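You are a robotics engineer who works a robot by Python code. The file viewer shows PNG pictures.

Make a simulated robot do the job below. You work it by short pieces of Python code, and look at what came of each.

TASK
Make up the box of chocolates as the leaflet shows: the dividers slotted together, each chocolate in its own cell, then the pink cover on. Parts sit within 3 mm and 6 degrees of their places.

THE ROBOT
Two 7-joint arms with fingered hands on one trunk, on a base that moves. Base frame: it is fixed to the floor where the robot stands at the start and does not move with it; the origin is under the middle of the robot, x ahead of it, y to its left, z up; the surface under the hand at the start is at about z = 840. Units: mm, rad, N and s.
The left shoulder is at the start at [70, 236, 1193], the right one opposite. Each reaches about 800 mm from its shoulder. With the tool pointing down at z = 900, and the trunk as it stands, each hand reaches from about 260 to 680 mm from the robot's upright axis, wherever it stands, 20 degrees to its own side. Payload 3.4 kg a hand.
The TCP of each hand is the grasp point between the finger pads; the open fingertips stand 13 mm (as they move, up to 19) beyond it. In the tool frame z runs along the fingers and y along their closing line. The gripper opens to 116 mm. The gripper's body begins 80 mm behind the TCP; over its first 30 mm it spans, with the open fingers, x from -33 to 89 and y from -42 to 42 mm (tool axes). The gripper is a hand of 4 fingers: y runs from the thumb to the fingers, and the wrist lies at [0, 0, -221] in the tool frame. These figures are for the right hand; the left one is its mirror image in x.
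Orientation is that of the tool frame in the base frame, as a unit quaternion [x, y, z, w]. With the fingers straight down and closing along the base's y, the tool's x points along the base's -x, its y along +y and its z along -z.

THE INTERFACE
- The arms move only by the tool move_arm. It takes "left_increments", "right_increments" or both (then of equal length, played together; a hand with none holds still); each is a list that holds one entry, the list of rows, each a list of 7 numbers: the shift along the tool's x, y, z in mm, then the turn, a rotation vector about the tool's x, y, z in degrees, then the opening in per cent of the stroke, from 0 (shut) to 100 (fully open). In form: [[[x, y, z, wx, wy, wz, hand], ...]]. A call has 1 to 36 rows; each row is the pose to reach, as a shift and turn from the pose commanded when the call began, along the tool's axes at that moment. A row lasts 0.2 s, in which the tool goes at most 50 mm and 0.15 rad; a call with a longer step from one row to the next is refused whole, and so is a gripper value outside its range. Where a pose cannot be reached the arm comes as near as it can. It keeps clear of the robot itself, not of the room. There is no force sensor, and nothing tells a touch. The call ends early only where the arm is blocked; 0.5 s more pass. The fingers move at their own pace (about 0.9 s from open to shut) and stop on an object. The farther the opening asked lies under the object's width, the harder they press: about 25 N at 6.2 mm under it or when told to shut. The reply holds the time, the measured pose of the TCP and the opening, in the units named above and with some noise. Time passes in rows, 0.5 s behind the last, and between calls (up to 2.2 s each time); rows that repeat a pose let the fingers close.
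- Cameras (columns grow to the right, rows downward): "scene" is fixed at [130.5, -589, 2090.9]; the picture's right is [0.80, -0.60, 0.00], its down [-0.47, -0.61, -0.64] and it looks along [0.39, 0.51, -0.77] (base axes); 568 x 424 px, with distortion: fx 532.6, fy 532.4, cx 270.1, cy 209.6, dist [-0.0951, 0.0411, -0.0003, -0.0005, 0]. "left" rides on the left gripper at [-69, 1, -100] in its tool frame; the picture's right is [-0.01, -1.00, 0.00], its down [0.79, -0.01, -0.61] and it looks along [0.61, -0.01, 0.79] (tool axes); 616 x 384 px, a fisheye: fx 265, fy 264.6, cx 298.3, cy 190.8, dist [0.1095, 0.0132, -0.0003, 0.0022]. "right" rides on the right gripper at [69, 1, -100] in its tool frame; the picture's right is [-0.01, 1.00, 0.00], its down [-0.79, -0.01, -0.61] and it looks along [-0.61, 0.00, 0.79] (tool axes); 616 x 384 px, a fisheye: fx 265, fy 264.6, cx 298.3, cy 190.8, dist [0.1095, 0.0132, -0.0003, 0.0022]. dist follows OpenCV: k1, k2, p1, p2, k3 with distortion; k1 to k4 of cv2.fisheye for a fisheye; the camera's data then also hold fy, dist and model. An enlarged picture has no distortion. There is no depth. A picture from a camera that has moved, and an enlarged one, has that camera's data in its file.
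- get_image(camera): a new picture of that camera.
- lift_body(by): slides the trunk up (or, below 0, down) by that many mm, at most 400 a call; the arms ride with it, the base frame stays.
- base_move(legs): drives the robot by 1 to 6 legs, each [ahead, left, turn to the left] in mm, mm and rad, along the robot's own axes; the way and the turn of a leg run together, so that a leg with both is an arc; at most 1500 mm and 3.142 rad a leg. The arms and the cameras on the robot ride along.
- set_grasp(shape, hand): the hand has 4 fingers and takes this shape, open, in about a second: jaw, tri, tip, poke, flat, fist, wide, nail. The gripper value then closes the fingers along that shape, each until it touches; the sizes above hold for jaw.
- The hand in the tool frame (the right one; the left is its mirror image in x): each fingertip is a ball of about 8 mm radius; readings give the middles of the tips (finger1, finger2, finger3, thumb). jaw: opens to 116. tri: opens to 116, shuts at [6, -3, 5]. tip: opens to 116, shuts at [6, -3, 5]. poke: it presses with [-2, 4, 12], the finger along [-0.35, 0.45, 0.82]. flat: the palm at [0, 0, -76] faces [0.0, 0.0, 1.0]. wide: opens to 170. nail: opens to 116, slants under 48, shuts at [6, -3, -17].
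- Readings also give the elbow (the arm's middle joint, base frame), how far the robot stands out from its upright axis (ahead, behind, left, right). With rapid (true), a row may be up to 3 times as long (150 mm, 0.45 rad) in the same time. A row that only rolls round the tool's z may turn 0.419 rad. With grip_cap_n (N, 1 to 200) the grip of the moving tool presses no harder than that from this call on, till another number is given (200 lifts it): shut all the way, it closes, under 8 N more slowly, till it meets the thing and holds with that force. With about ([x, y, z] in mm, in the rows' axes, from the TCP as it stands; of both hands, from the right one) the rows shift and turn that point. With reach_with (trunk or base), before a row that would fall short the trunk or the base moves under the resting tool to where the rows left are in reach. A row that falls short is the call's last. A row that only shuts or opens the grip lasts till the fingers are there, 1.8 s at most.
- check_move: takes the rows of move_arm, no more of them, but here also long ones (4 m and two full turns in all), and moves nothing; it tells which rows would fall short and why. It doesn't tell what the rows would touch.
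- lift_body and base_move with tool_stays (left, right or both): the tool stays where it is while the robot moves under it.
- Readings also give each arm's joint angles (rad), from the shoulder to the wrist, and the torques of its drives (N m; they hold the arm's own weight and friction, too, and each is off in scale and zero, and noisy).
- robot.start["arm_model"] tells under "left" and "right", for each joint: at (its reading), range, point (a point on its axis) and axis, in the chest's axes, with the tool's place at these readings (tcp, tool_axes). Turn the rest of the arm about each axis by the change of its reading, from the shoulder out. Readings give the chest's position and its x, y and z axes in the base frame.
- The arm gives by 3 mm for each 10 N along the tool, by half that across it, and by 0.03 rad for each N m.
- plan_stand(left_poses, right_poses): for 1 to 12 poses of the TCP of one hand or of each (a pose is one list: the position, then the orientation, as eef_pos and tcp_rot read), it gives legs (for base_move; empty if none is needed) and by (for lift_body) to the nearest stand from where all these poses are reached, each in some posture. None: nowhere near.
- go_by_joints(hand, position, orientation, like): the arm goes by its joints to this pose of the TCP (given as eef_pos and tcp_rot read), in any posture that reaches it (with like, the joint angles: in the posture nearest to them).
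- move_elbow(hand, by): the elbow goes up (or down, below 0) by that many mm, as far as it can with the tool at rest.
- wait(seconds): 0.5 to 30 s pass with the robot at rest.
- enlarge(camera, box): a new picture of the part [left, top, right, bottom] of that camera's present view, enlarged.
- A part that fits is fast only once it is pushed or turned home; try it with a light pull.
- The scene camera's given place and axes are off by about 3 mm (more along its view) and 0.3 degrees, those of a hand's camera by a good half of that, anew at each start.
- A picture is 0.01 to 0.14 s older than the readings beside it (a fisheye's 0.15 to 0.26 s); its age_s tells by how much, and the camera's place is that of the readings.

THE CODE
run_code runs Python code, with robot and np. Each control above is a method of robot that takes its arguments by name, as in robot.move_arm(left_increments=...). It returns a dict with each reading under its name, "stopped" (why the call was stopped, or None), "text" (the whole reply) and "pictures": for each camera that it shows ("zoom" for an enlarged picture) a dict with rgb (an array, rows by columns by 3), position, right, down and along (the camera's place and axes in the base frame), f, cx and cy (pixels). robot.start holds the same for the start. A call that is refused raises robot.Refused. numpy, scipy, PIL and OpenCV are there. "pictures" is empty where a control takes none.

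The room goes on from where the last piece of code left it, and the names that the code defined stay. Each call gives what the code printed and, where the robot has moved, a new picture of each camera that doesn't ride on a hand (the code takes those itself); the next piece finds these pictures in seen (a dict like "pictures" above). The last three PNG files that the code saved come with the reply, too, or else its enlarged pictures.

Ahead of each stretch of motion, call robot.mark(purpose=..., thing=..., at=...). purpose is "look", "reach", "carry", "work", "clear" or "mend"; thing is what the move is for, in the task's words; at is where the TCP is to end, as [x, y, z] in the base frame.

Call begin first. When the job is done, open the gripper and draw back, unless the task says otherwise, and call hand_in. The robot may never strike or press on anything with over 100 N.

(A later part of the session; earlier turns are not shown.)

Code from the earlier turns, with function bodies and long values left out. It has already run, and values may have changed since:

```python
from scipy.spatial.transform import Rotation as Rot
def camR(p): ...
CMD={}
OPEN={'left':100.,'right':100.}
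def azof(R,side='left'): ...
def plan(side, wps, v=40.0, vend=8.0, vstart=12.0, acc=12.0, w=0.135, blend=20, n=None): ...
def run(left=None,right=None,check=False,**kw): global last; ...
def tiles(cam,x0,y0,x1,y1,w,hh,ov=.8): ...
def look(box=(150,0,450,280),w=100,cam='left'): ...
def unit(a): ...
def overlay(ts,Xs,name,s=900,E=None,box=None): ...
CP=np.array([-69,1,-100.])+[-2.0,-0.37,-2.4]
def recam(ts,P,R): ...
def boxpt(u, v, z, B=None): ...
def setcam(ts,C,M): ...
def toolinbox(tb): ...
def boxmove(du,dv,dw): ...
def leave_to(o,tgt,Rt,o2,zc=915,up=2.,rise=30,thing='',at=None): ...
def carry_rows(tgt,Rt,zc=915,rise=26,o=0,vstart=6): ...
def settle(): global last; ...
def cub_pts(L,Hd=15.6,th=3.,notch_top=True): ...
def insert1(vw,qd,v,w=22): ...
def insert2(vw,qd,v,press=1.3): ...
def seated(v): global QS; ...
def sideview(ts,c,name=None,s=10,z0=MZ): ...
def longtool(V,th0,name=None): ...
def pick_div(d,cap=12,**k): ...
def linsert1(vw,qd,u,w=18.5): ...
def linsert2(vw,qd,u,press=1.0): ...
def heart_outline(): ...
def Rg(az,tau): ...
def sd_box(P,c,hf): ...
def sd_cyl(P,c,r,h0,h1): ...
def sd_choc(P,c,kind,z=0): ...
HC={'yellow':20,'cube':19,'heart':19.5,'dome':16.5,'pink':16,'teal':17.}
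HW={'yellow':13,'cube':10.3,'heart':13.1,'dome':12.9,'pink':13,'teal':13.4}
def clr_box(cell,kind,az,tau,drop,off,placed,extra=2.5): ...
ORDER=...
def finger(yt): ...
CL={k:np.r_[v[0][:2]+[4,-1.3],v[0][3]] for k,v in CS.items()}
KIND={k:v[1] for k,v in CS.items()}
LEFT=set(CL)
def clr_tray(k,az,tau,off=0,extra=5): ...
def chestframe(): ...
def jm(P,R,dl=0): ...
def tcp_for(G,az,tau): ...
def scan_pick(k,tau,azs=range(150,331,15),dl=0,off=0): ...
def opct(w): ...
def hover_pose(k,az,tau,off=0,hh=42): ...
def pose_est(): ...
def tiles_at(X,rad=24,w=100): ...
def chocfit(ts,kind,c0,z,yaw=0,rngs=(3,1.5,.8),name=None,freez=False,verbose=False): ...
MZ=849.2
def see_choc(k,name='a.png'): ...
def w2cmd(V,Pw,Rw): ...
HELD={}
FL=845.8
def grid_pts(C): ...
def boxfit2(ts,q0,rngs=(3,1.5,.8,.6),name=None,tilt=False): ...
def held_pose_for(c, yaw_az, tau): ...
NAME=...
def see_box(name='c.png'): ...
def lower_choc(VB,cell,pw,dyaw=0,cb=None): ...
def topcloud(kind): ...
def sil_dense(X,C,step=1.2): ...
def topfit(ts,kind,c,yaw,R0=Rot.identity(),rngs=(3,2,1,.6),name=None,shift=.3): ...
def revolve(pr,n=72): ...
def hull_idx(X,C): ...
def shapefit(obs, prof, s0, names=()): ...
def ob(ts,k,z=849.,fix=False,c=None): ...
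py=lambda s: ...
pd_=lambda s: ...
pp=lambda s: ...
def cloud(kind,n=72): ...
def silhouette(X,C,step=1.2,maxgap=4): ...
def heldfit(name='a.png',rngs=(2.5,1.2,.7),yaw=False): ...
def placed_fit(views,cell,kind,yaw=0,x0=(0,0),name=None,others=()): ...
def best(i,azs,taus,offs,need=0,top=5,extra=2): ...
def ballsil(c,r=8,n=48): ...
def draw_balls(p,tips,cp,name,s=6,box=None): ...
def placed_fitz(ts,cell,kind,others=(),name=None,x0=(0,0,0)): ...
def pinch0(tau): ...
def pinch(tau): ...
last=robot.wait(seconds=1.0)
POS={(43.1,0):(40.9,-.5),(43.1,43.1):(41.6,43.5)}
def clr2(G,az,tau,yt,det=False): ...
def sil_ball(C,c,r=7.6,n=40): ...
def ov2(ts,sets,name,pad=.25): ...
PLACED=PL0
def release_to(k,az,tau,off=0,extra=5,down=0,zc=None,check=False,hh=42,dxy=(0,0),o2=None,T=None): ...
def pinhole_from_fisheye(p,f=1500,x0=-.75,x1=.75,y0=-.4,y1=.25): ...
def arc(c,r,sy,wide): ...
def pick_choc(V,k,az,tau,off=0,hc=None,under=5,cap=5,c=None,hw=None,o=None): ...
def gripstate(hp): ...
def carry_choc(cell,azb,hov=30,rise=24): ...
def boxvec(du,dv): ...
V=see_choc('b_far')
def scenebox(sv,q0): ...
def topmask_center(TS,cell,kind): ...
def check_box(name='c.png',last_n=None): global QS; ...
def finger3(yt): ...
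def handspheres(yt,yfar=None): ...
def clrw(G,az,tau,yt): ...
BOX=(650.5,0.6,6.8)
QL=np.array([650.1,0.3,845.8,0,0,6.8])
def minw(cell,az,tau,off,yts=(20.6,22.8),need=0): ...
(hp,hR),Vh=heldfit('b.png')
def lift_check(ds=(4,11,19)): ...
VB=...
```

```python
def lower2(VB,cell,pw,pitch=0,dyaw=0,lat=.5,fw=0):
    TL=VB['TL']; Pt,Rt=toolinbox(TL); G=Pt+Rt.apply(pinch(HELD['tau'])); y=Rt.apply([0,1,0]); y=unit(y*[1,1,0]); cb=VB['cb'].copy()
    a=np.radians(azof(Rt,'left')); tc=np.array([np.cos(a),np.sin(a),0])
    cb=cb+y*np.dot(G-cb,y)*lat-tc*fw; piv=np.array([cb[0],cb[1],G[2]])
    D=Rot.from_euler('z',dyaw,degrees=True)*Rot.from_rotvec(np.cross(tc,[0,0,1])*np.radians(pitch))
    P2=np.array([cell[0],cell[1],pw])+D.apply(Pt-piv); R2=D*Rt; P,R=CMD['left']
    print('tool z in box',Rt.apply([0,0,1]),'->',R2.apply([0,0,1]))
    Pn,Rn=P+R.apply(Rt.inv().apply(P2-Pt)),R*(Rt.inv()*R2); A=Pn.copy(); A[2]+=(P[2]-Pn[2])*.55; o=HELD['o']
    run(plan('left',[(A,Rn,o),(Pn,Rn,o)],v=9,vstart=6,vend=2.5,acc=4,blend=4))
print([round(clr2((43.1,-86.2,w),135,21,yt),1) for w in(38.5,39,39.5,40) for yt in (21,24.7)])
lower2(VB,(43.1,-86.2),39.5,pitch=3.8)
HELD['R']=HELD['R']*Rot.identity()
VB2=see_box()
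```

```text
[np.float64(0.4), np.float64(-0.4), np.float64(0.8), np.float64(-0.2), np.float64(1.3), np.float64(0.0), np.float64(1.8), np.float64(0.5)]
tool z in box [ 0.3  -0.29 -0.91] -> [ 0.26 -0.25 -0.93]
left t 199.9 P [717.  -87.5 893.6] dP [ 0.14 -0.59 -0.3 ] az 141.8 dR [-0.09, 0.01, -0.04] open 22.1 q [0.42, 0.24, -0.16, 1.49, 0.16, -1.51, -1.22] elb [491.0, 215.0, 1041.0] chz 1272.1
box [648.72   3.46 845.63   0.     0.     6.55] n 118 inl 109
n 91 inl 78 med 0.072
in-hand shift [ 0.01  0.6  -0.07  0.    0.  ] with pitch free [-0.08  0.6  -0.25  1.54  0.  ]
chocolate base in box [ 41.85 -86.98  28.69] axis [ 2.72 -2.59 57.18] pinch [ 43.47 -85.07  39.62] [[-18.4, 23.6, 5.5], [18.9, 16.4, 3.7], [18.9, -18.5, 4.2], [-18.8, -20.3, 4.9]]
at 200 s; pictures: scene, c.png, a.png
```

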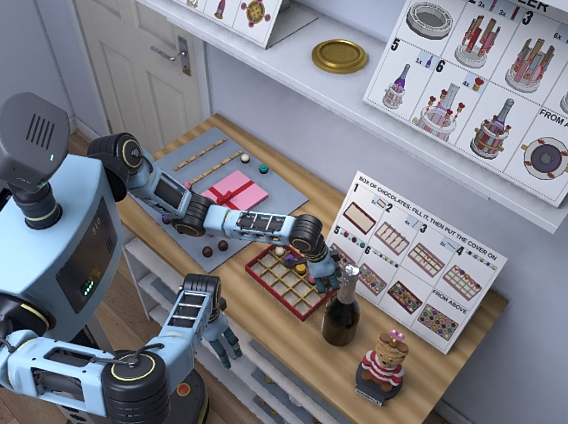

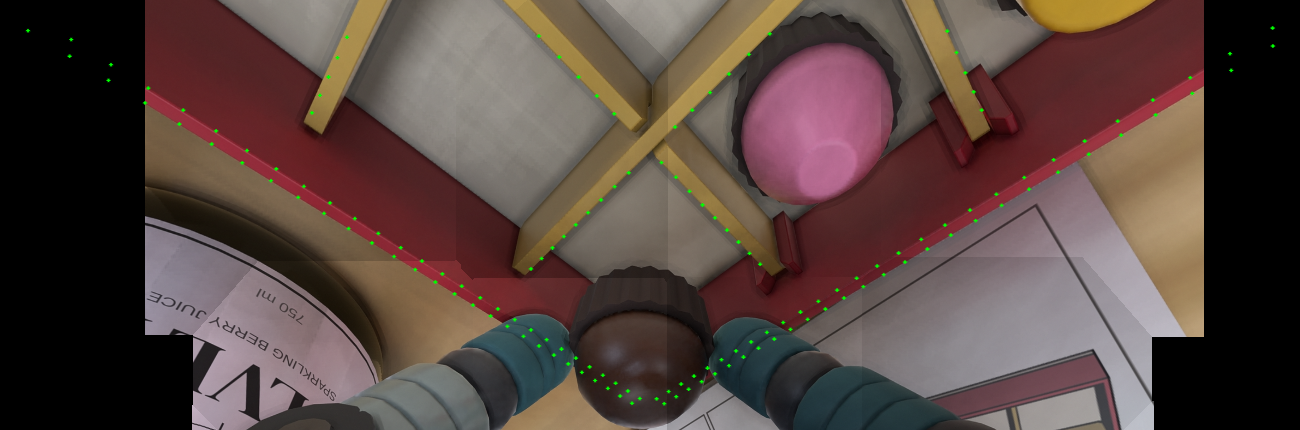

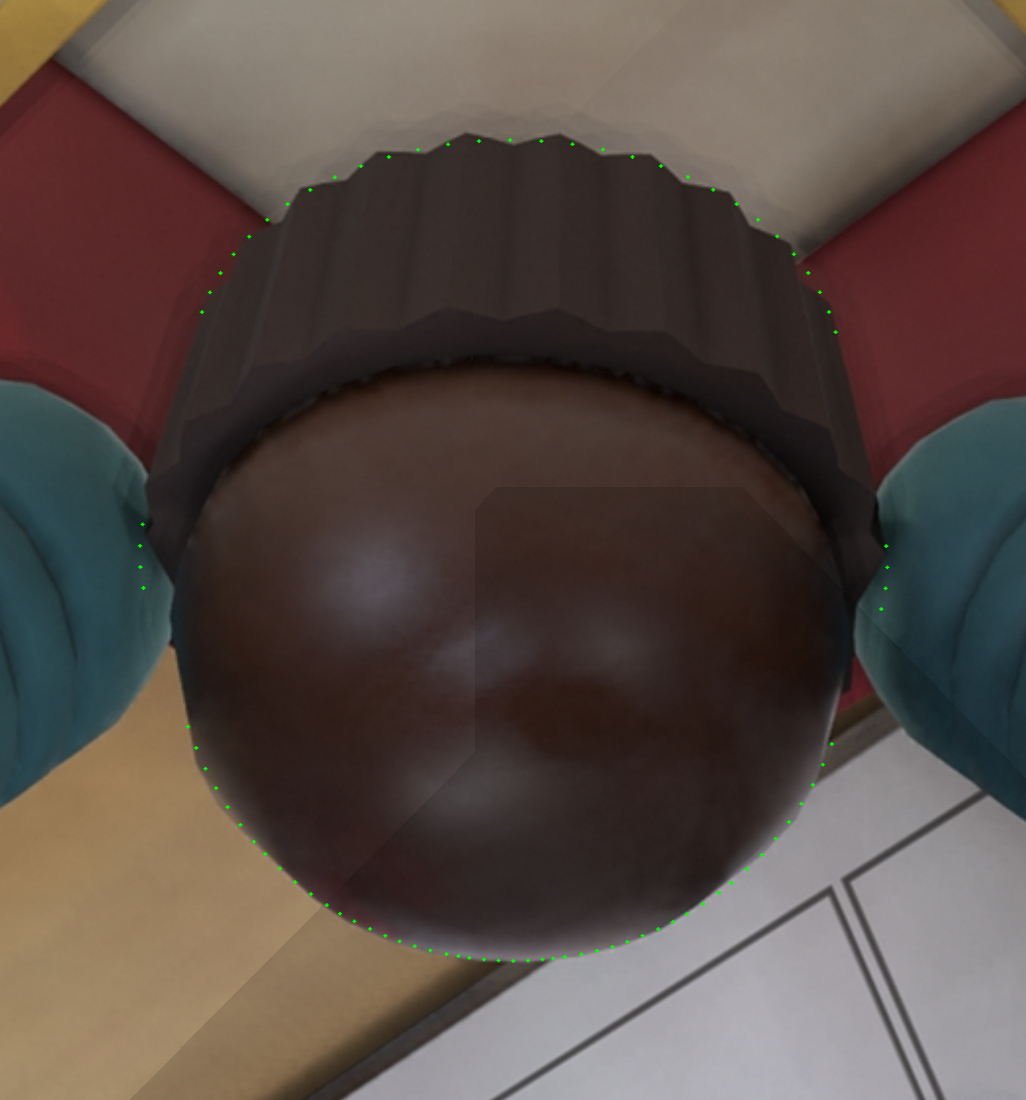

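```python
e=np.array([.7071,.7071]); wc=np.array(POS[(43.1,86.2)]); YT=40.7
Gh=wc-e*21+e*YT
T=tcp_for(boxpt(*Gh,FL+45),135+BOX[2],25); print(T[0],jm(*T),[round(clr2((*(wc-e*d+e*YT),w),135,25,YT),1) for d,w in((21,45),(21,35),(20,28),(16,28),(12,28),(12,27))])
P,R=CMD['left']; o=opct(33.5); rows=[(P,R,o)]; keep=OPEN['left']; OPEN['left']=o
A=P+[0,6,15]; B=T[0]+[0,-25,8]
rows+=plan('left',[(P+[0,0,9],R,o),(A,R,o),(B,T[1],opct(66)),(T[0],T[1],opct(66))],vstart=6,vend=5,blend=8); OPEN['left']=keep
robot.mark(purpose='mend',thing='white chocolate',at=(T[0]-[0,0,17]).tolist())
run(rows); PLACED.append(((43.1,-86.2),'dome',0))
TS=check_box()
```

```text
[707.3   92.33 900.57] (0.46, -1.56, 347) [np.float64(15.5), np.float64(8.5), np.float64(1.5), np.float64(1.1), np.float64(-1.6), np.float64(-2.3)]
left t 203.5 P [707.6  91.1 901.9] dP [ 0.3  -1.23  1.33] az 141.5 dR [0.06, 0.03, -0.3] open 65.8 q [-0.2, 0.41, 0.24, 2.07, 0.38, -1.49, -1.37] elb [434.0, 371.0, 1024.0] chz 1273.3
scene box [647.53   0.01 841.49  -0.05   0.13   6.81] 330 400
yellow [43.  0.] off [-2.24  0.91] |2.4|  58 58
cube [43. 43.] off [-2.02  0.41] |2.1| yaw -0.6 79 91
pink [ 43. -43.] off [-0.08 -0.27] |0.3|  56 58
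dome [43. 86.] off [-2.72 -2.76] |3.9|  33 47
dome [ 43. -86.] off [ 1.45 -0.86] |1.7|  60 60
at 203 s; pictures: scene, c.png
```

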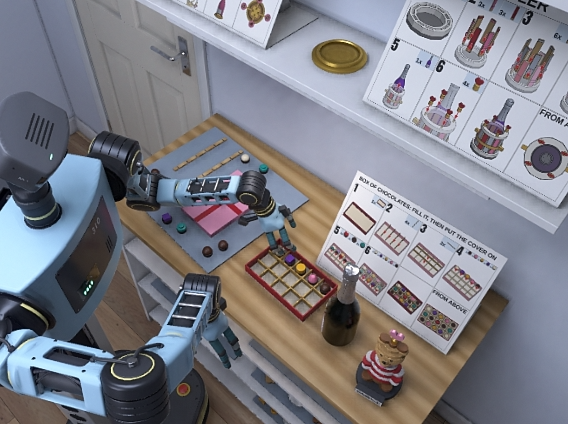

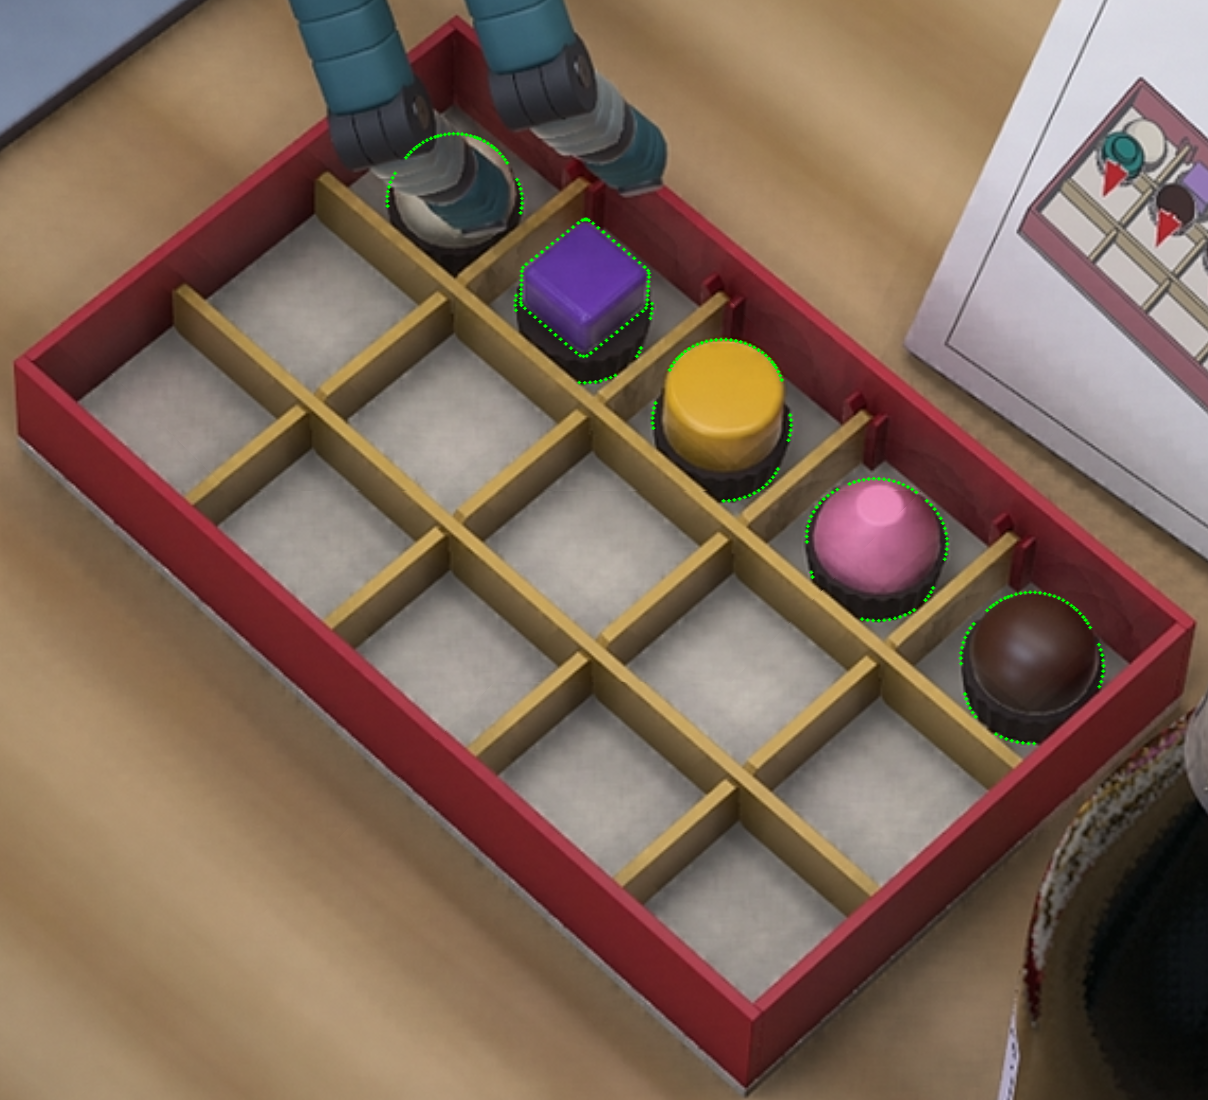

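```python
def boxview(box=(60,0,560,300),w=130,name='c.png',q=None):
    settle(); V=look(box,w); q,TL=boxfit2(recam(V['ts'],*V['pose']),QL if q is None else q,name=name); V.update(TL=TL,q=q); return V
VN=boxview()
Pt,Rt=toolinbox(VN['TL']); G=Pt+Rt.apply(pinch(25)); y=Rt.apply([0,1,0]); t=np.array(last['left_fingertips']); print('pinch',G,'ball',G+y*t[0,1],t,azof(Rt,'left'))
x,ni,n,X=topmask_center(VN['TL'],(43.1,86.2),'dome'); print(x,ni,n); overlay(VN['TL'],[X],'a.png')
for c,k in(((43.1,43.1),'cube'),((43.1,0),'yellow')): print(k,topmask_center(VN['TL'],c,k)[:3])
```

```text
box [649.31   1.96 846.27   0.     0.     6.67] n 295 inl 260
pinch [55.27 94.65 45.89] ball [26.4  65.82 45.81] [[-19.1  40.8   5. ]
 [ 19.1  40.7   3.8]
 [ 18.8 -41.4   5.2]
 [-18.6 -42.    4.8]] 134.91150475218478
[-2.7  -2.57  0.  ] 54 55
cube (array([-1.32, -0.69, -0.05]), 44, 82)
yellow (array([-1.38,  4.8 ,  0.  ]), 25, 42)
at 204 s; pictures: scene, c.png, a.png
```

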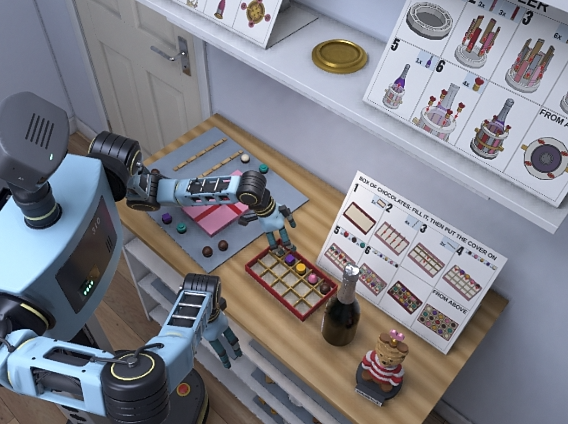

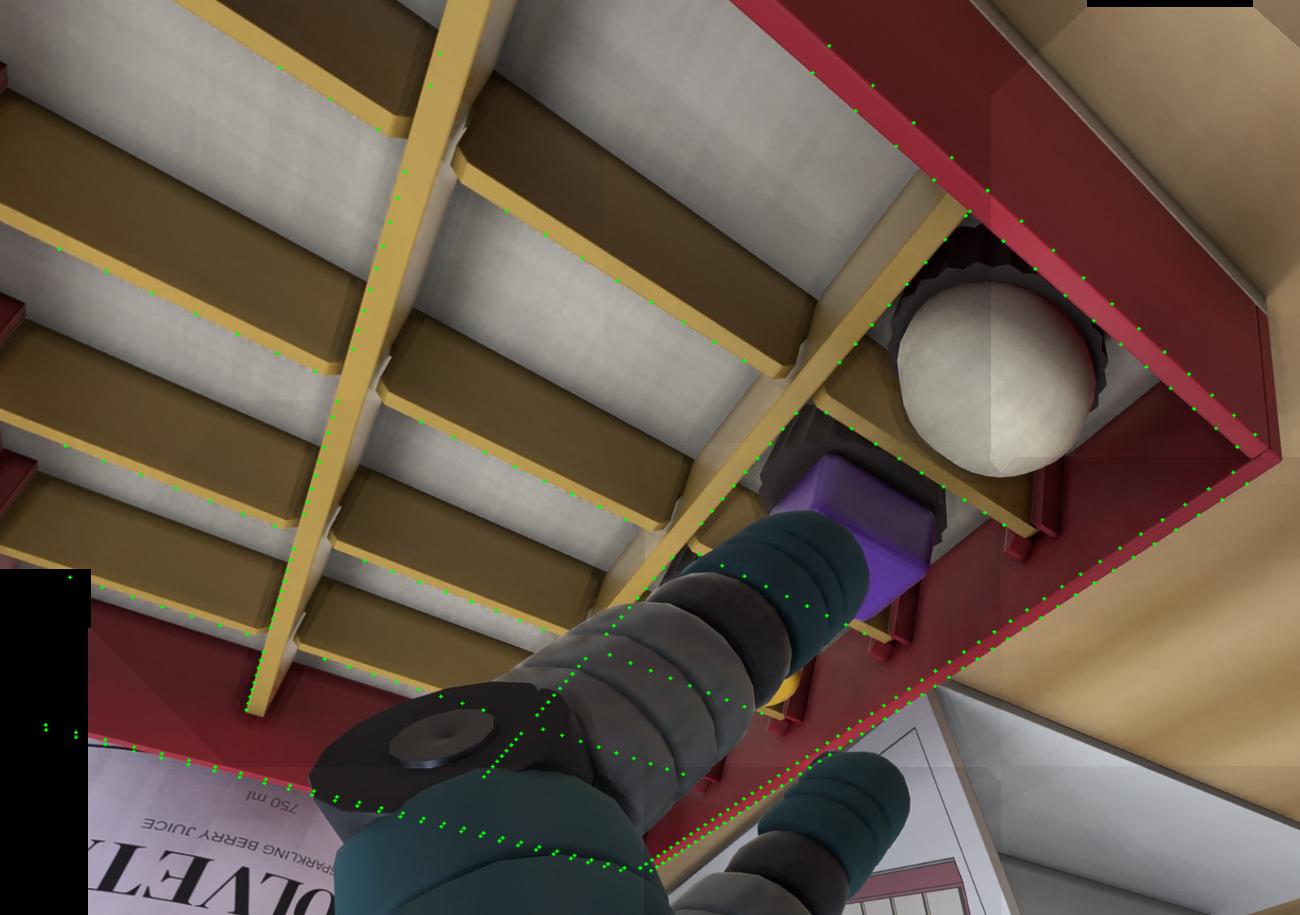

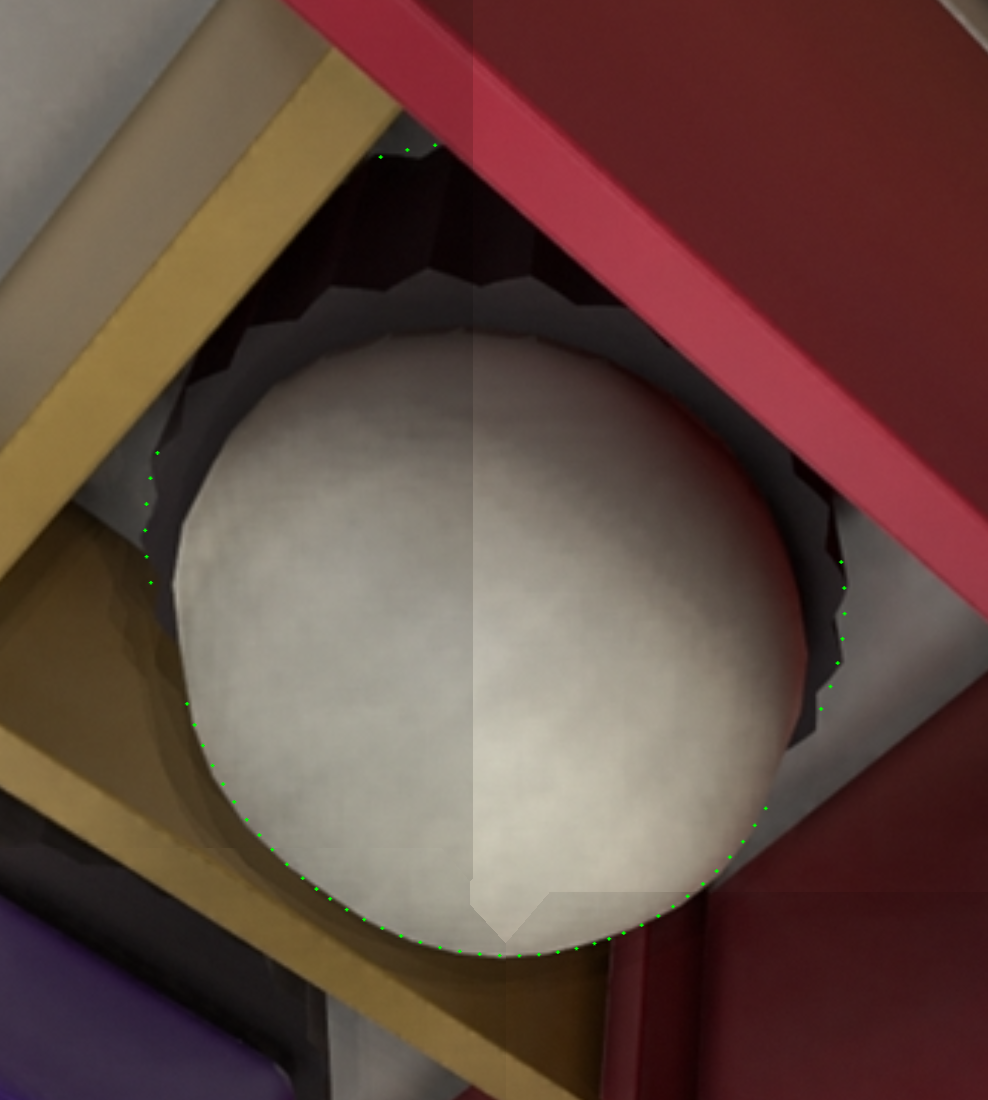

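```python
sv2=tiles('scene',262,225,312,265,50,40)
TS2=setcam(sv2,TS[0]['position'],camR(TS[0])); C=TS[0]['position']; sets=[]
for dl,col in((4,(0,255,0)),(0,(255,0,0))):
    for x in (-19,19):
        q0=np.array([x,0,4.7]); sh=-dl*unit(q0-CP); c=Pt+Rt.apply(np.array([x,40.8,4.7])+sh); sets.append((sil_ball(C,c,7.8,28),col))
        if dl:
            f=finger3(40.8)[0][10:]; sets.append((Pt+Rt.apply(np.c_[x+f[:,0],f[:,1],f[:,2]]+sh),(255,255,0)))
ov2(TS2,sets,'a.png')
```

```text
at 204 s; pictures: a.png
```

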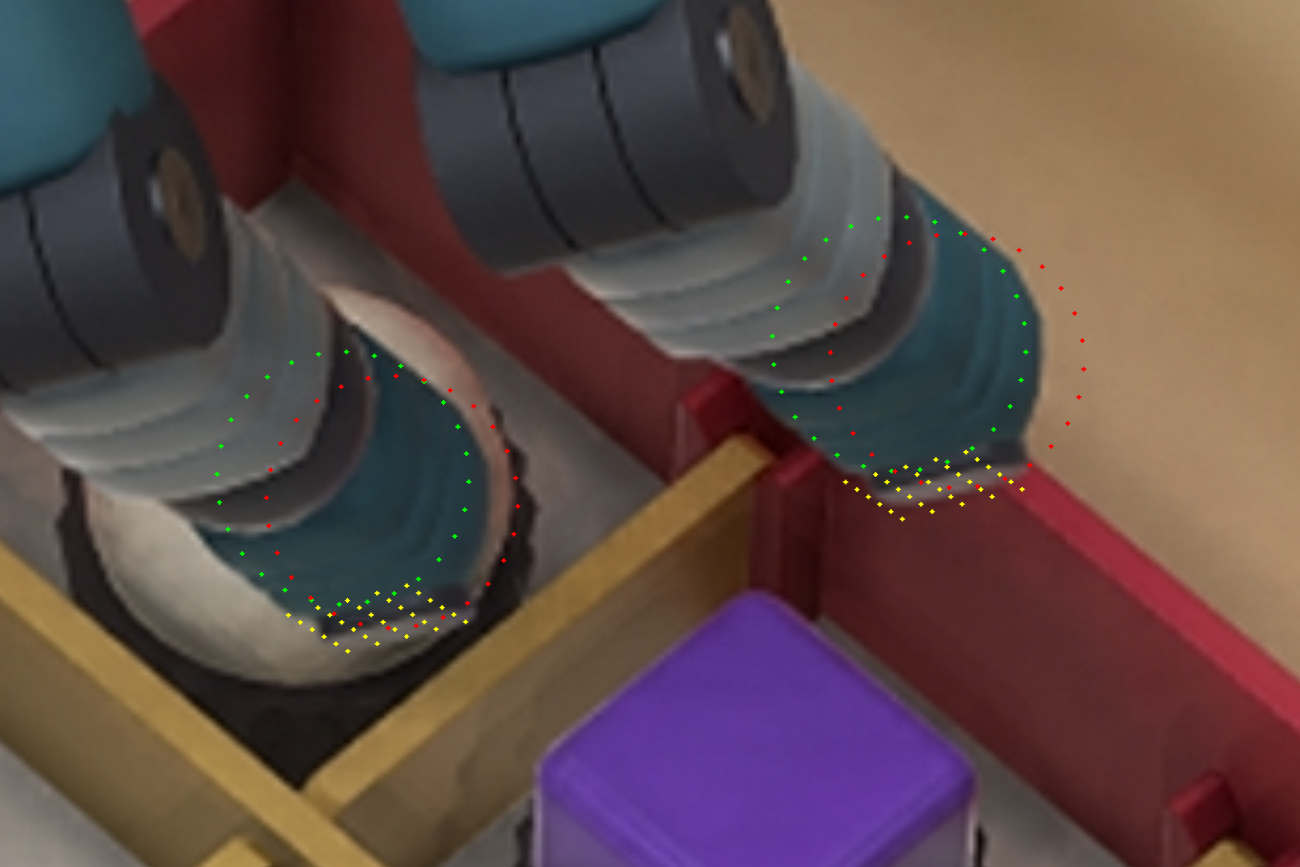

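```python
wc=np.array([40.4,83.55]); e=unit(np.array([43.1,86.2])-wc)
def goball(VN,ball,pts,**kw):
    Pt,Rt=toolinbox(VN['TL']); P,R=VN['cmd']
    return [(P+R.apply(Rt.inv().apply(np.array(p)-ball)),R,OPEN['left']) for p in pts]
ball=G+y*40.8+np.array([.2,-.2,-.2])
wp=goball(VN,ball,[(*(wc-e*20),34),(*(wc-e*18.5),27.5),(*(wc-e*11.7),27.5)])
rows=plan('left',wp[:2],v=8,vstart=6,vend=3,acc=4,blend=3)
rows+=[(wp[1][0]+(wp[2][0]-wp[1][0])*f,wp[1][1],wp[1][2]) for f in(.3,.6,.85,1)]
run(rows)
def nudgeview(cell,kind):
    VN=boxview(); Pt,Rt=toolinbox(VN['TL']); G=Pt+Rt.apply(pinch(25)); y=Rt.apply([0,1,0]); t=np.array(last['left_fingertips']); b=G+y*t[0,1]
    x,ni,n,X=topmask_center(VN['TL'],cell,kind); print('ball',b,'choc off',x,ni,n,'rho',np.linalg.norm(b[:2]-cell-x[:2])); overlay(VN['TL'],[X],'a.png'); return VN,b,x
VN2,b2,x2=nudgeview((43.1,86.2),'dome')
```

```text
left t 205.8 P [710.9 101.5 882.9] dP [-0.65 -1.1   0.47] az 141.6 dR [0.14, -0.0, -0.17] open 65.9 q [-0.23, 0.41, 0.25, 2.02, 0.39, -1.42, -1.39] elb [432.0, 378.0, 1025.0] chz 1273.3
box [647.52   2.43 846.09   0.     0.     6.65] n 221 inl 195
ball [32.6 75.3 27. ] choc off [0.41 0.36 0.  ] 49 51 rho 15.681041434414588
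at 206 s; pictures: scene, c.png, a.png
```

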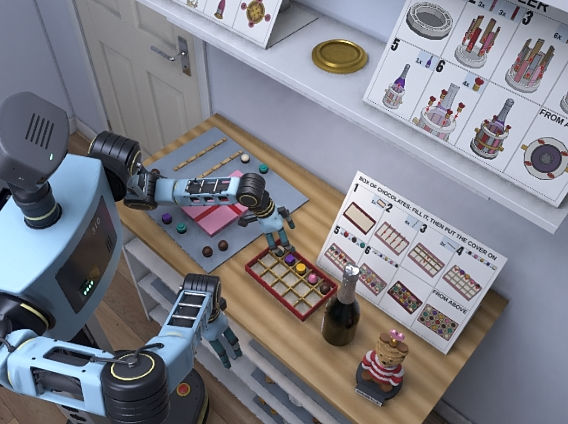

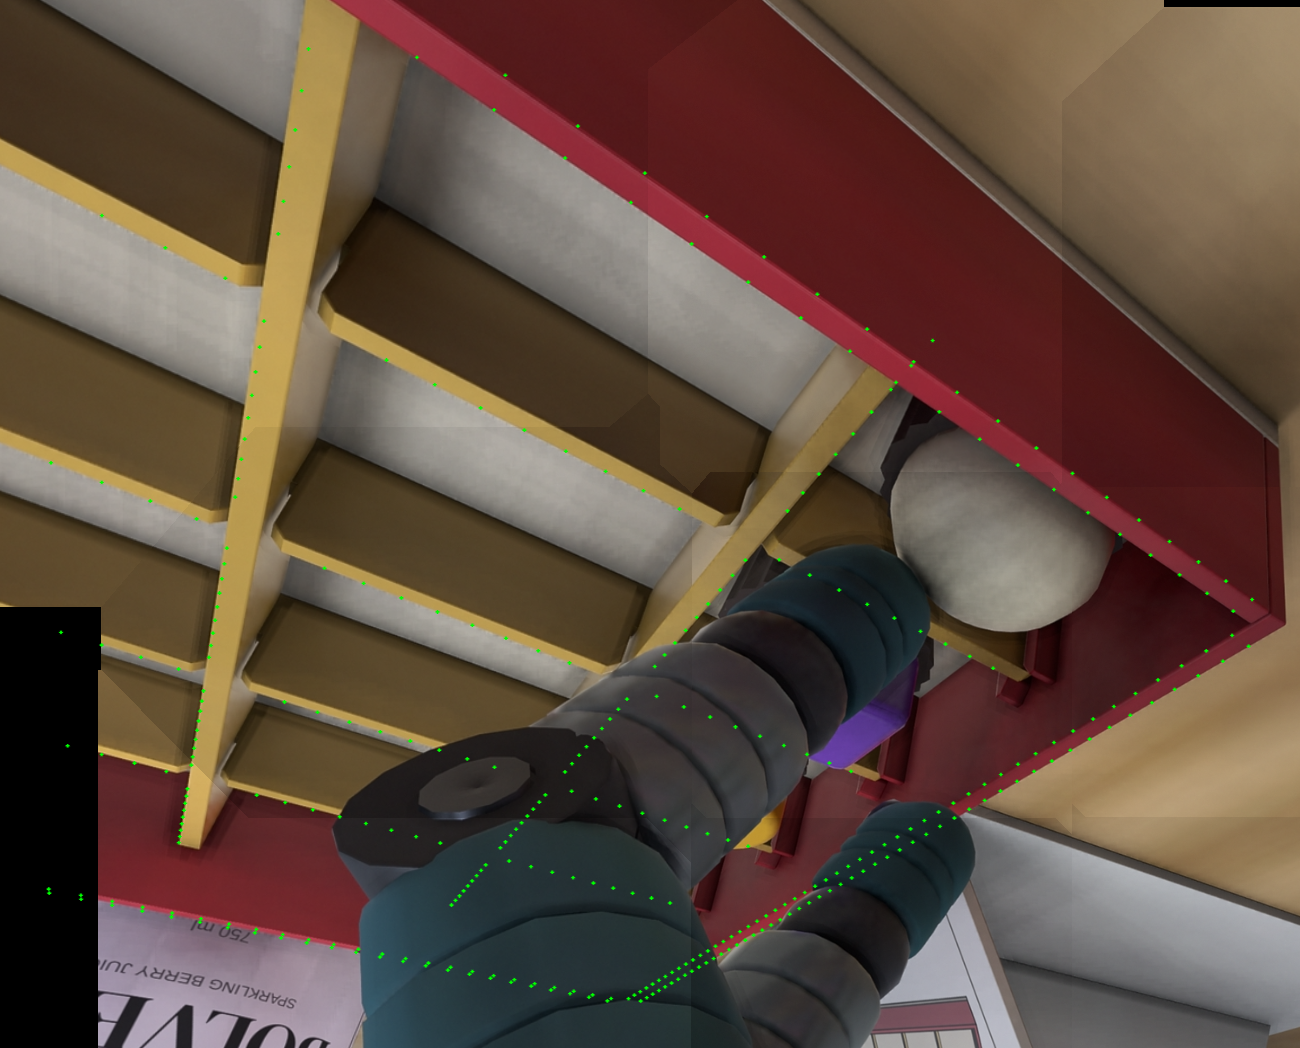

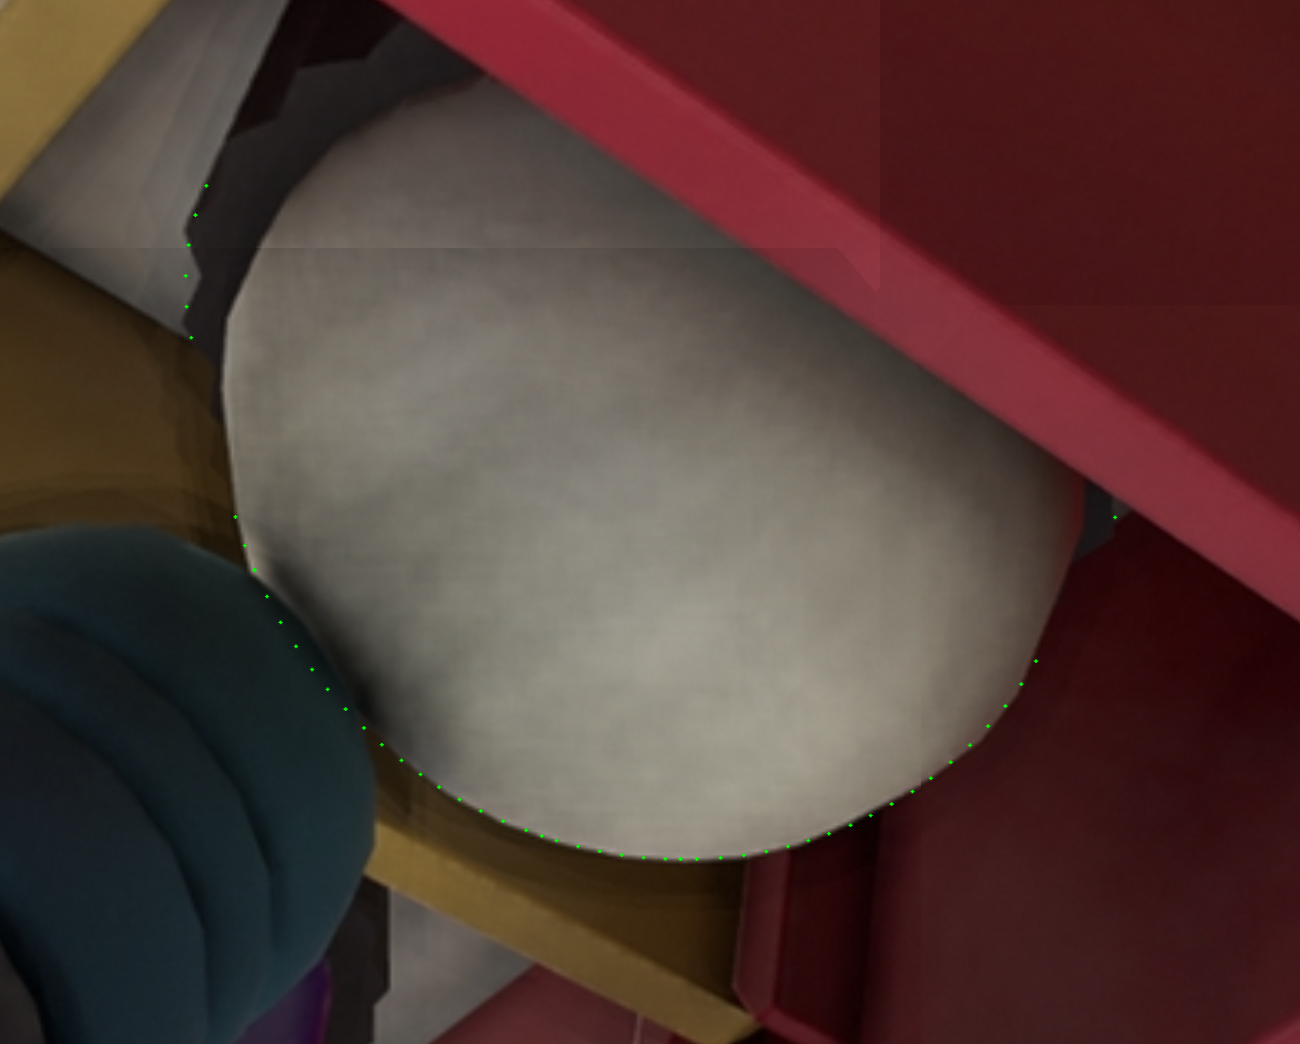

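```python
POS[(43.1,86.2)]=(43.5,86.6)
PL0=list(PLACED)
for i in range(5,15):
    cell,kind=ORDER[i]; PLACED=PL0+[(c,k,0) for c,k in ORDER[5:i]]; res=[]
    yts={'cube':(18,20.5),'yellow':(20.5,23)}.get(kind,(21,23.7))
    for tau in (25,-25):
        for az in range(105,256,5):
            if kind=='cube' and az!=180: continue
            w=minw(cell,az,tau,0,yts,need=.5)
            if w: res.append((w,az,tau,round(min(clr2((*cell,w),az,tau,yt,True)[1] for yt in yts),1)))
    res.sort(key=lambda r:(r[0],-r[3])); print(cell,kind,[(r[0],r[1],r[2],float(r[3])) for r in res[:7]])
PLACED=PL0
```

```text
(0, 0) heart [(27.5, 180, -25, 20.4), (27.5, 180, 25, 8.7), (28.0, 185, -25, 22.9), (28.0, 190, -25, 21.8), (28.0, 195, -25, 19.9), (28.0, 175, -25, 18.7), (28.0, 200, -25, 18.0)]
(0, 43.1) dome [(28.0, 135, -25, 8.1), (28.0, 135, 25, 7.7), (28.0, 225, 25, 7.7), (28.0, 225, -25, 7.7), (28.0, 220, 25, 7.1), (28.0, 140, -25, 7.1), (28.0, 140, 25, 6.7)]
(0, -43.1) dome [(28.0, 230, -25, 11.1), (28.0, 235, -25, 9.6), (28.0, 225, -25, 9.1), (28.0, 240, -25, 8.0), (28.0, 130, 25, 7.8), (28.0, 120, -25, 7.7), (28.0, 125, -25, 7.7)]
(0, 86.2) teal [(28.0, 120, -25, 8.4), (28.0, 245, -25, 7.3), (28.0, 115, -25, 7.0), (28.0, 250, -25, 5.5), (28.0, 240, 25, 5.1), (28.0, 110, -25, 5.1), (28.0, 245, 25, 4.0)]
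(0, -86.2) teal [(28.0, 240, -25, 8.9), (28.0, 115, -25, 7.5), (28.0, 245, -25, 7.4), (28.0, 110, -25, 6.4), (28.0, 120, 25, 6.1), (28.0, 250, -25, 5.6), (28.0, 115, 25, 5.0)]
(-43.1, -43.1) cube [(28.5, 180, -25, 22.4), (28.5, 180, 25, 11.2)]
(-43.1, 0) yellow [(28.5, 205, 25, 3.6), (28.5, 155, 25, 2.6), (28.5, 200, 25, 2.4), (28.5, 160, -25, 2.4), (28.5, 160, 25, 1.2), (28.5, 200, -25, 1.2), (28.5, 195, 25, 0.5)]
(-43.1, 43.1) pink [(28.0, 205, 25, 2.5), (28.0, 155, 25, 1.4), (28.0, 200, 25, 1.2), (28.5, 160, -25, 1.2), (29.5, 155, -25, 3.4), (29.5, 205, -25, 1.5), (30.0, 210, 25, 5.1)]
(-43.1, 86.2) dome [(37.5, 135, 25, 13.3), (39.5, 140, 25, 14.0), (39.5, 220, -25, 14.0), (39.5, 130, 25, 13.7), (39.5, 230, 25, 13.7), (40.0, 135, -25, 19.5), (40.0, 225, -25, 16.0)]
(-43.1, -86.2) dome [(37.5, 225, 25, 10.7), (39.5, 130, 25, 13.7), (39.5, 230, 25, 13.7), (39.5, 220, 25, 10.1), (39.5, 140, -25, 10.1), (40.0, 225, -25, 16.4), (40.0, 135, 25, 15.2)]
at 206 s; pictures: none, as the robot has not moved
```

```python
HC['heart']=9.4; HW['heart']=14.3
def clr_tray(k,az,tau,off=0,extra=6):
    kind=KIND[k]; R=Rg(az,tau); lean=np.sign(tau)*np.array([np.cos(np.radians(az)),np.sin(np.radians(az)),0])
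    G=np.array([*CL[k][:2],MZ+max(HC[kind],11.5)])+lean*off; H=handspheres(HW[kind]+8+extra)
    body=np.array([[x,y,z,12] for x in(-77,-50,-21) for y in(-30,0,30) for z in(-92,-110)]); H=np.r_[H,body]
    P=R.apply(H[:,:3]-pinch0(tau))+G
    o=[(sd_choc(P,CL[j],KIND[j],MZ)-H[:,3]).min() for j in LEFT if j!=k]
    Rr=Rot.from_euler('z',-6.2,degrees=True)
    for c,hf in(([661,334,MZ+7],[114,71,7.5]),([661,334,MZ+22],[28,13,9]),([713,560,MZ+3],[116,6,3.5]),([722,473,MZ+3],[116,6,3.5])): o.append((sd_box(Rr.apply(P-c),0,np.array(hf))-H[:,3]).min())
    return min(o)
def scan(k,azs,tau=25,dls=(0,100)):
    for az in azs:
        G=np.array([*CL[k][:2],MZ+11]); print(k,az,tau,'clr %.1f'%clr_tray(k,az,tau),*[(dl,jm(*tcp_for(G,az,tau),dl),jm(*tcp_for(G+[0,0,45],az,tau),dl)) for dl in dls])
print(LEFT)
scan('h',(141,))
scan('h',(321,),-25)
for k in('b_left','b_r1','b_r2','t_near','t_far','y2','p1','w2'): scan(k,(140,170,200,230,260))
scan('pu_near',(171.3,261.3))
for (cell,kind),az in zip(ORDER[5:],(180,225,135,240,120,180,205,205,135,225)):
    print(cell,az,[jm(*tcp_for(boxpt(*cell,FL+28),az+6.8,25),dl) for dl in(0,100)])
```

```text
{'p1', 'b_r2', 'b_left', 'pu_near', 't_far', 'w2', 't_near', 'h', 'y2', 'b_r1'}
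h 141 25 clr 1.2 (0, (0.16, -2.4, 306), (0.14, -2.37, 279)) (100, (0.26, 2.67, 380), (0.2, 2.77, 345))
h 321 -25 clr 1.2 (0, (0.16, 0.72, 308), (0.13, 0.75, 280)) (100, (0.27, -0.49, 381), (0.2, -0.39, 347))
b_left 140 25 clr 17.5 (0, (0.34, -2.92, 414), (0.34, -2.78, 394)) (100, (0.4, 2.98, 471), (0.36, -3.09, 443))
b_left 170 25 clr 20.8 (0, (0.3, -2.65, 380), (0.28, -2.47, 358)) (100, (0.4, -3.02, 442), (0.37, -2.9, 412))
b_left 200 25 clr 9.8 (0, (0.38, -2.52, 352), (0.29, -2.19, 328)) (100, (0.36, -2.6, 417), (0.37, -2.56, 386))
b_left 230 25 clr 16.3 (0, (0.39, -2.14, 337), (0.31, -2.14, 312)) (100, (0.36, -2.09, 405), (0.36, -2.08, 373))
b_left 260 25 clr 12.4 (0, (0.39, -1.49, 343), (0.34, -1.53, 319)) (100, (0.36, -0.19, 410), (0.36, -1.44, 378))
b_r1 140 25 clr -3.6 (0, (-1.0, None, 227), (-1.0, None, 188)) (100, (0.33, -0.18, 319), (0.17, -1.76, 277))
b_r1 170 25 clr 13.2 (0, (-1.0, None, 227), (-1.0, None, 188)) (100, (0.34, -0.04, 319), (0.17, -1.08, 277))
b_r1 200 25 clr -4.1 (0, (0.03, -0.62, 241), (-1.0, None, 204)) (100, (0.38, -0.21, 329), (0.21, -0.4, 289))
b_r1 230 25 clr 0.9 (0, (0.12, -0.15, 264), (-1.0, None, 231)) (100, (0.44, 0.26, 346), (0.29, 0.07, 308))
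b_r1 260 25 clr -4.7 (0, (0.21, 1.69, 288), (0.09, 1.66, 259)) (100, (0.4, 1.93, 365), (0.32, 1.94, 329))
b_r2 140 25 clr 13.8 (0, (0.07, -1.9, 253), (-1.0, None, 218)) (100, (0.41, -1.63, 338), (0.25, -1.78, 299))
b_r2 170 25 clr 8.8 (0, (0.06, -1.27, 250), (-1.0, None, 216)) (100, (0.41, -0.89, 337), (0.25, -1.08, 297))
b_r2 200 25 clr 10.1 (0, (0.12, -0.67, 265), (-1.0, None, 233)) (100, (0.46, -0.26, 348), (0.3, -0.46, 309))
b_r2 230 25 clr 0.2 (0, (0.22, 1.04, 291), (0.11, 1.04, 262)) (100, (0.45, 1.05, 368), (0.36, 1.05, 332))
b_r2 260 25 clr -4.4 (0, (0.23, 1.52, 319), (0.14, 1.54, 293)) (100, (0.42, 1.48, 390), (0.34, 1.5, 356))
t_near 140 25 clr 1.2 (0, (0.01, -2.2, 238), (-1.0, None, 201)) (100, (0.12, -2.23, 327), (0.05, -2.25, 286))
t_near 170 25 clr 1.8 (0, (-1.0, None, 221), (-1.0, None, 181)) (100, (0.1, -1.38, 315), (0.03, -1.49, 272))
t_near 200 25 clr 2.2 (0, (-1.0, None, 216), (-1.0, None, 174)) (100, (0.14, -0.57, 311), (0.09, -0.7, 268))
t_near 230 25 clr -0.3 (0, (-1.0, None, 224), (-1.0, None, 184)) (100, (0.28, 1.24, 317), (0.16, -0.08, 274))
t_near 260 25 clr -0.8 (0, (0.03, 0.06, 242), (-1.0, None, 206)) (100, (0.35, 0.54, 330), (0.22, 0.35, 290))
t_far 140 25 clr 25.5 (0, (0.75, -2.2, 488), (0.7, -2.1, 471)) (100, (0.72, -2.93, 537), (0.83, -2.32, 513))
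t_far 170 25 clr 18.1 (0, (0.8, -1.52, 464), (0.7, -1.45, 447)) (100, (0.89, -1.72, 516), (0.89, -1.67, 491))
t_far 200 25 clr 21.1 (0, (0.73, -0.82, 460), (0.64, -0.77, 442)) (100, (0.92, -0.99, 512), (0.84, -0.93, 487))
t_far 230 25 clr 16.3 (0, (0.6, -0.99, 477), (0.56, -1.14, 459)) (100, (0.8, -0.56, 527), (0.69, -0.74, 503))
t_far 260 25 clr 14.0 (0, (0.55, -0.48, 508), (0.45, -0.55, 492)) (100, (0.52, -0.26, 555), (0.69, -0.37, 532))
y2 140 25 clr 33.4 (0, (0.1, -3.12, 342), (0.08, -2.92, 317)) (100, (0.25, 2.7, 409), (0.17, 2.89, 377))
y2 170 25 clr 26.4 (0, (0.16, -3.0, 312), (0.09, -2.71, 285)) (100, (0.22, 3.09, 384), (0.22, 3.14, 350))
y2 200 25 clr 27.3 (0, (0.2, -2.72, 285), (0.08, -2.83, 255)) (100, (0.15, -2.74, 363), (0.16, -2.77, 327))
y2 230 25 clr 30.1 (0, (0.14, -2.23, 271), (0.02, -2.22, 239)) (100, (0.16, -2.28, 352), (0.17, -2.26, 314))
y2 260 25 clr 28.2 (0, (0.11, -0.05, 276), (0.04, -1.53, 244)) (100, (0.19, 0.01, 356), (0.17, -0.02, 318))
p1 140 25 clr 2.7 (0, (0.33, -2.47, 355), (0.35, -2.42, 331)) (100, (0.38, -2.6, 420), (0.35, -2.56, 389))
p1 170 25 clr 13.3 (0, (0.27, -2.95, 325), (0.26, -1.86, 299)) (100, (0.32, -1.92, 395), (0.29, -1.86, 362))
p1 200 25 clr 14.5 (0, (0.28, -1.14, 306), (0.17, -2.36, 278)) (100, (0.32, -1.07, 379), (0.28, -1.15, 345))
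p1 230 25 clr 7.7 (0, (0.28, -0.59, 305), (0.17, -0.98, 277)) (100, (0.37, -0.4, 379), (0.35, -0.5, 344))
p1 260 25 clr -3.4 (0, (0.32, 0.06, 323), (0.22, 0.19, 296)) (100, (0.46, 0.11, 393), (0.45, 0.02, 360))
w2 140 25 clr 2.9 (0, (0.72, -2.39, 498), (0.62, -2.32, 482)) (100, (0.63, -3.08, 546), (0.81, -2.52, 523))
w2 170 25 clr -3.7 (0, (0.76, -1.77, 470), (0.66, -1.68, 453)) (100, (0.85, -2.03, 521), (0.86, -1.88, 497))
w2 200 25 clr -3.7 (0, (0.73, -1.06, 460), (0.63, -1.0, 442)) (100, (0.89, -1.15, 512), (0.86, -1.19, 487))
w2 230 25 clr -0.0 (0, (0.64, -0.33, 471), (0.58, -1.32, 453)) (100, (0.85, -0.64, 521), (0.75, -0.42, 497))
w2 260 25 clr 9.3 (0, (0.6, -0.65, 498), (0.49, -0.72, 482)) (100, (0.62, -0.45, 547), (0.73, -0.56, 523))
pu_near 171.3 25 clr 12.7 (0, (0.01, 2.99, 237), (-1.0, None, 200)) (100, (0.02, -1.62, 327), (0.01, 2.94, 286))
pu_near 261.3 25 clr 14.8 (0, (0.0, 0.07, 234), (-1.0, None, 197)) (100, (0.24, 0.39, 325), (0.19, 0.28, 283))
(0, 0) 180 [(0.56, 0.55, 408), (0.71, 0.57, 463)]
(0, 43.1) 225 [(0.53, 1.18, 425), (0.65, 1.13, 478)]
(0, -43.1) 135 [(0.66, -0.64, 410), (0.89, -0.81, 465)]
(0, 86.2) 240 [(0.48, 1.38, 410), (0.63, 1.35, 465)]
(0, -86.2) 120 [(0.77, -1.0, 441), (0.92, -1.08, 492)]
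(-43.1, -43.1) 180 [(0.63, 0.64, 426), (0.75, 0.6, 479)]
(-43.1, 0) 205 [(0.55, 1.04, 419), (0.66, 1.0, 472)]
(-43.1, 43.1) 205 [(0.51, 1.09, 384), (0.66, 1.05, 442)]
(-43.1, 86.2) 135 [(0.27, -1.53, 302), (0.57, -1.22, 373)]
(-43.1, -86.2) 225 [(0.54, 1.1, 515), (0.47, 0.82, 560)]
at 206 s; pictures: none, as the robot has not moved
```

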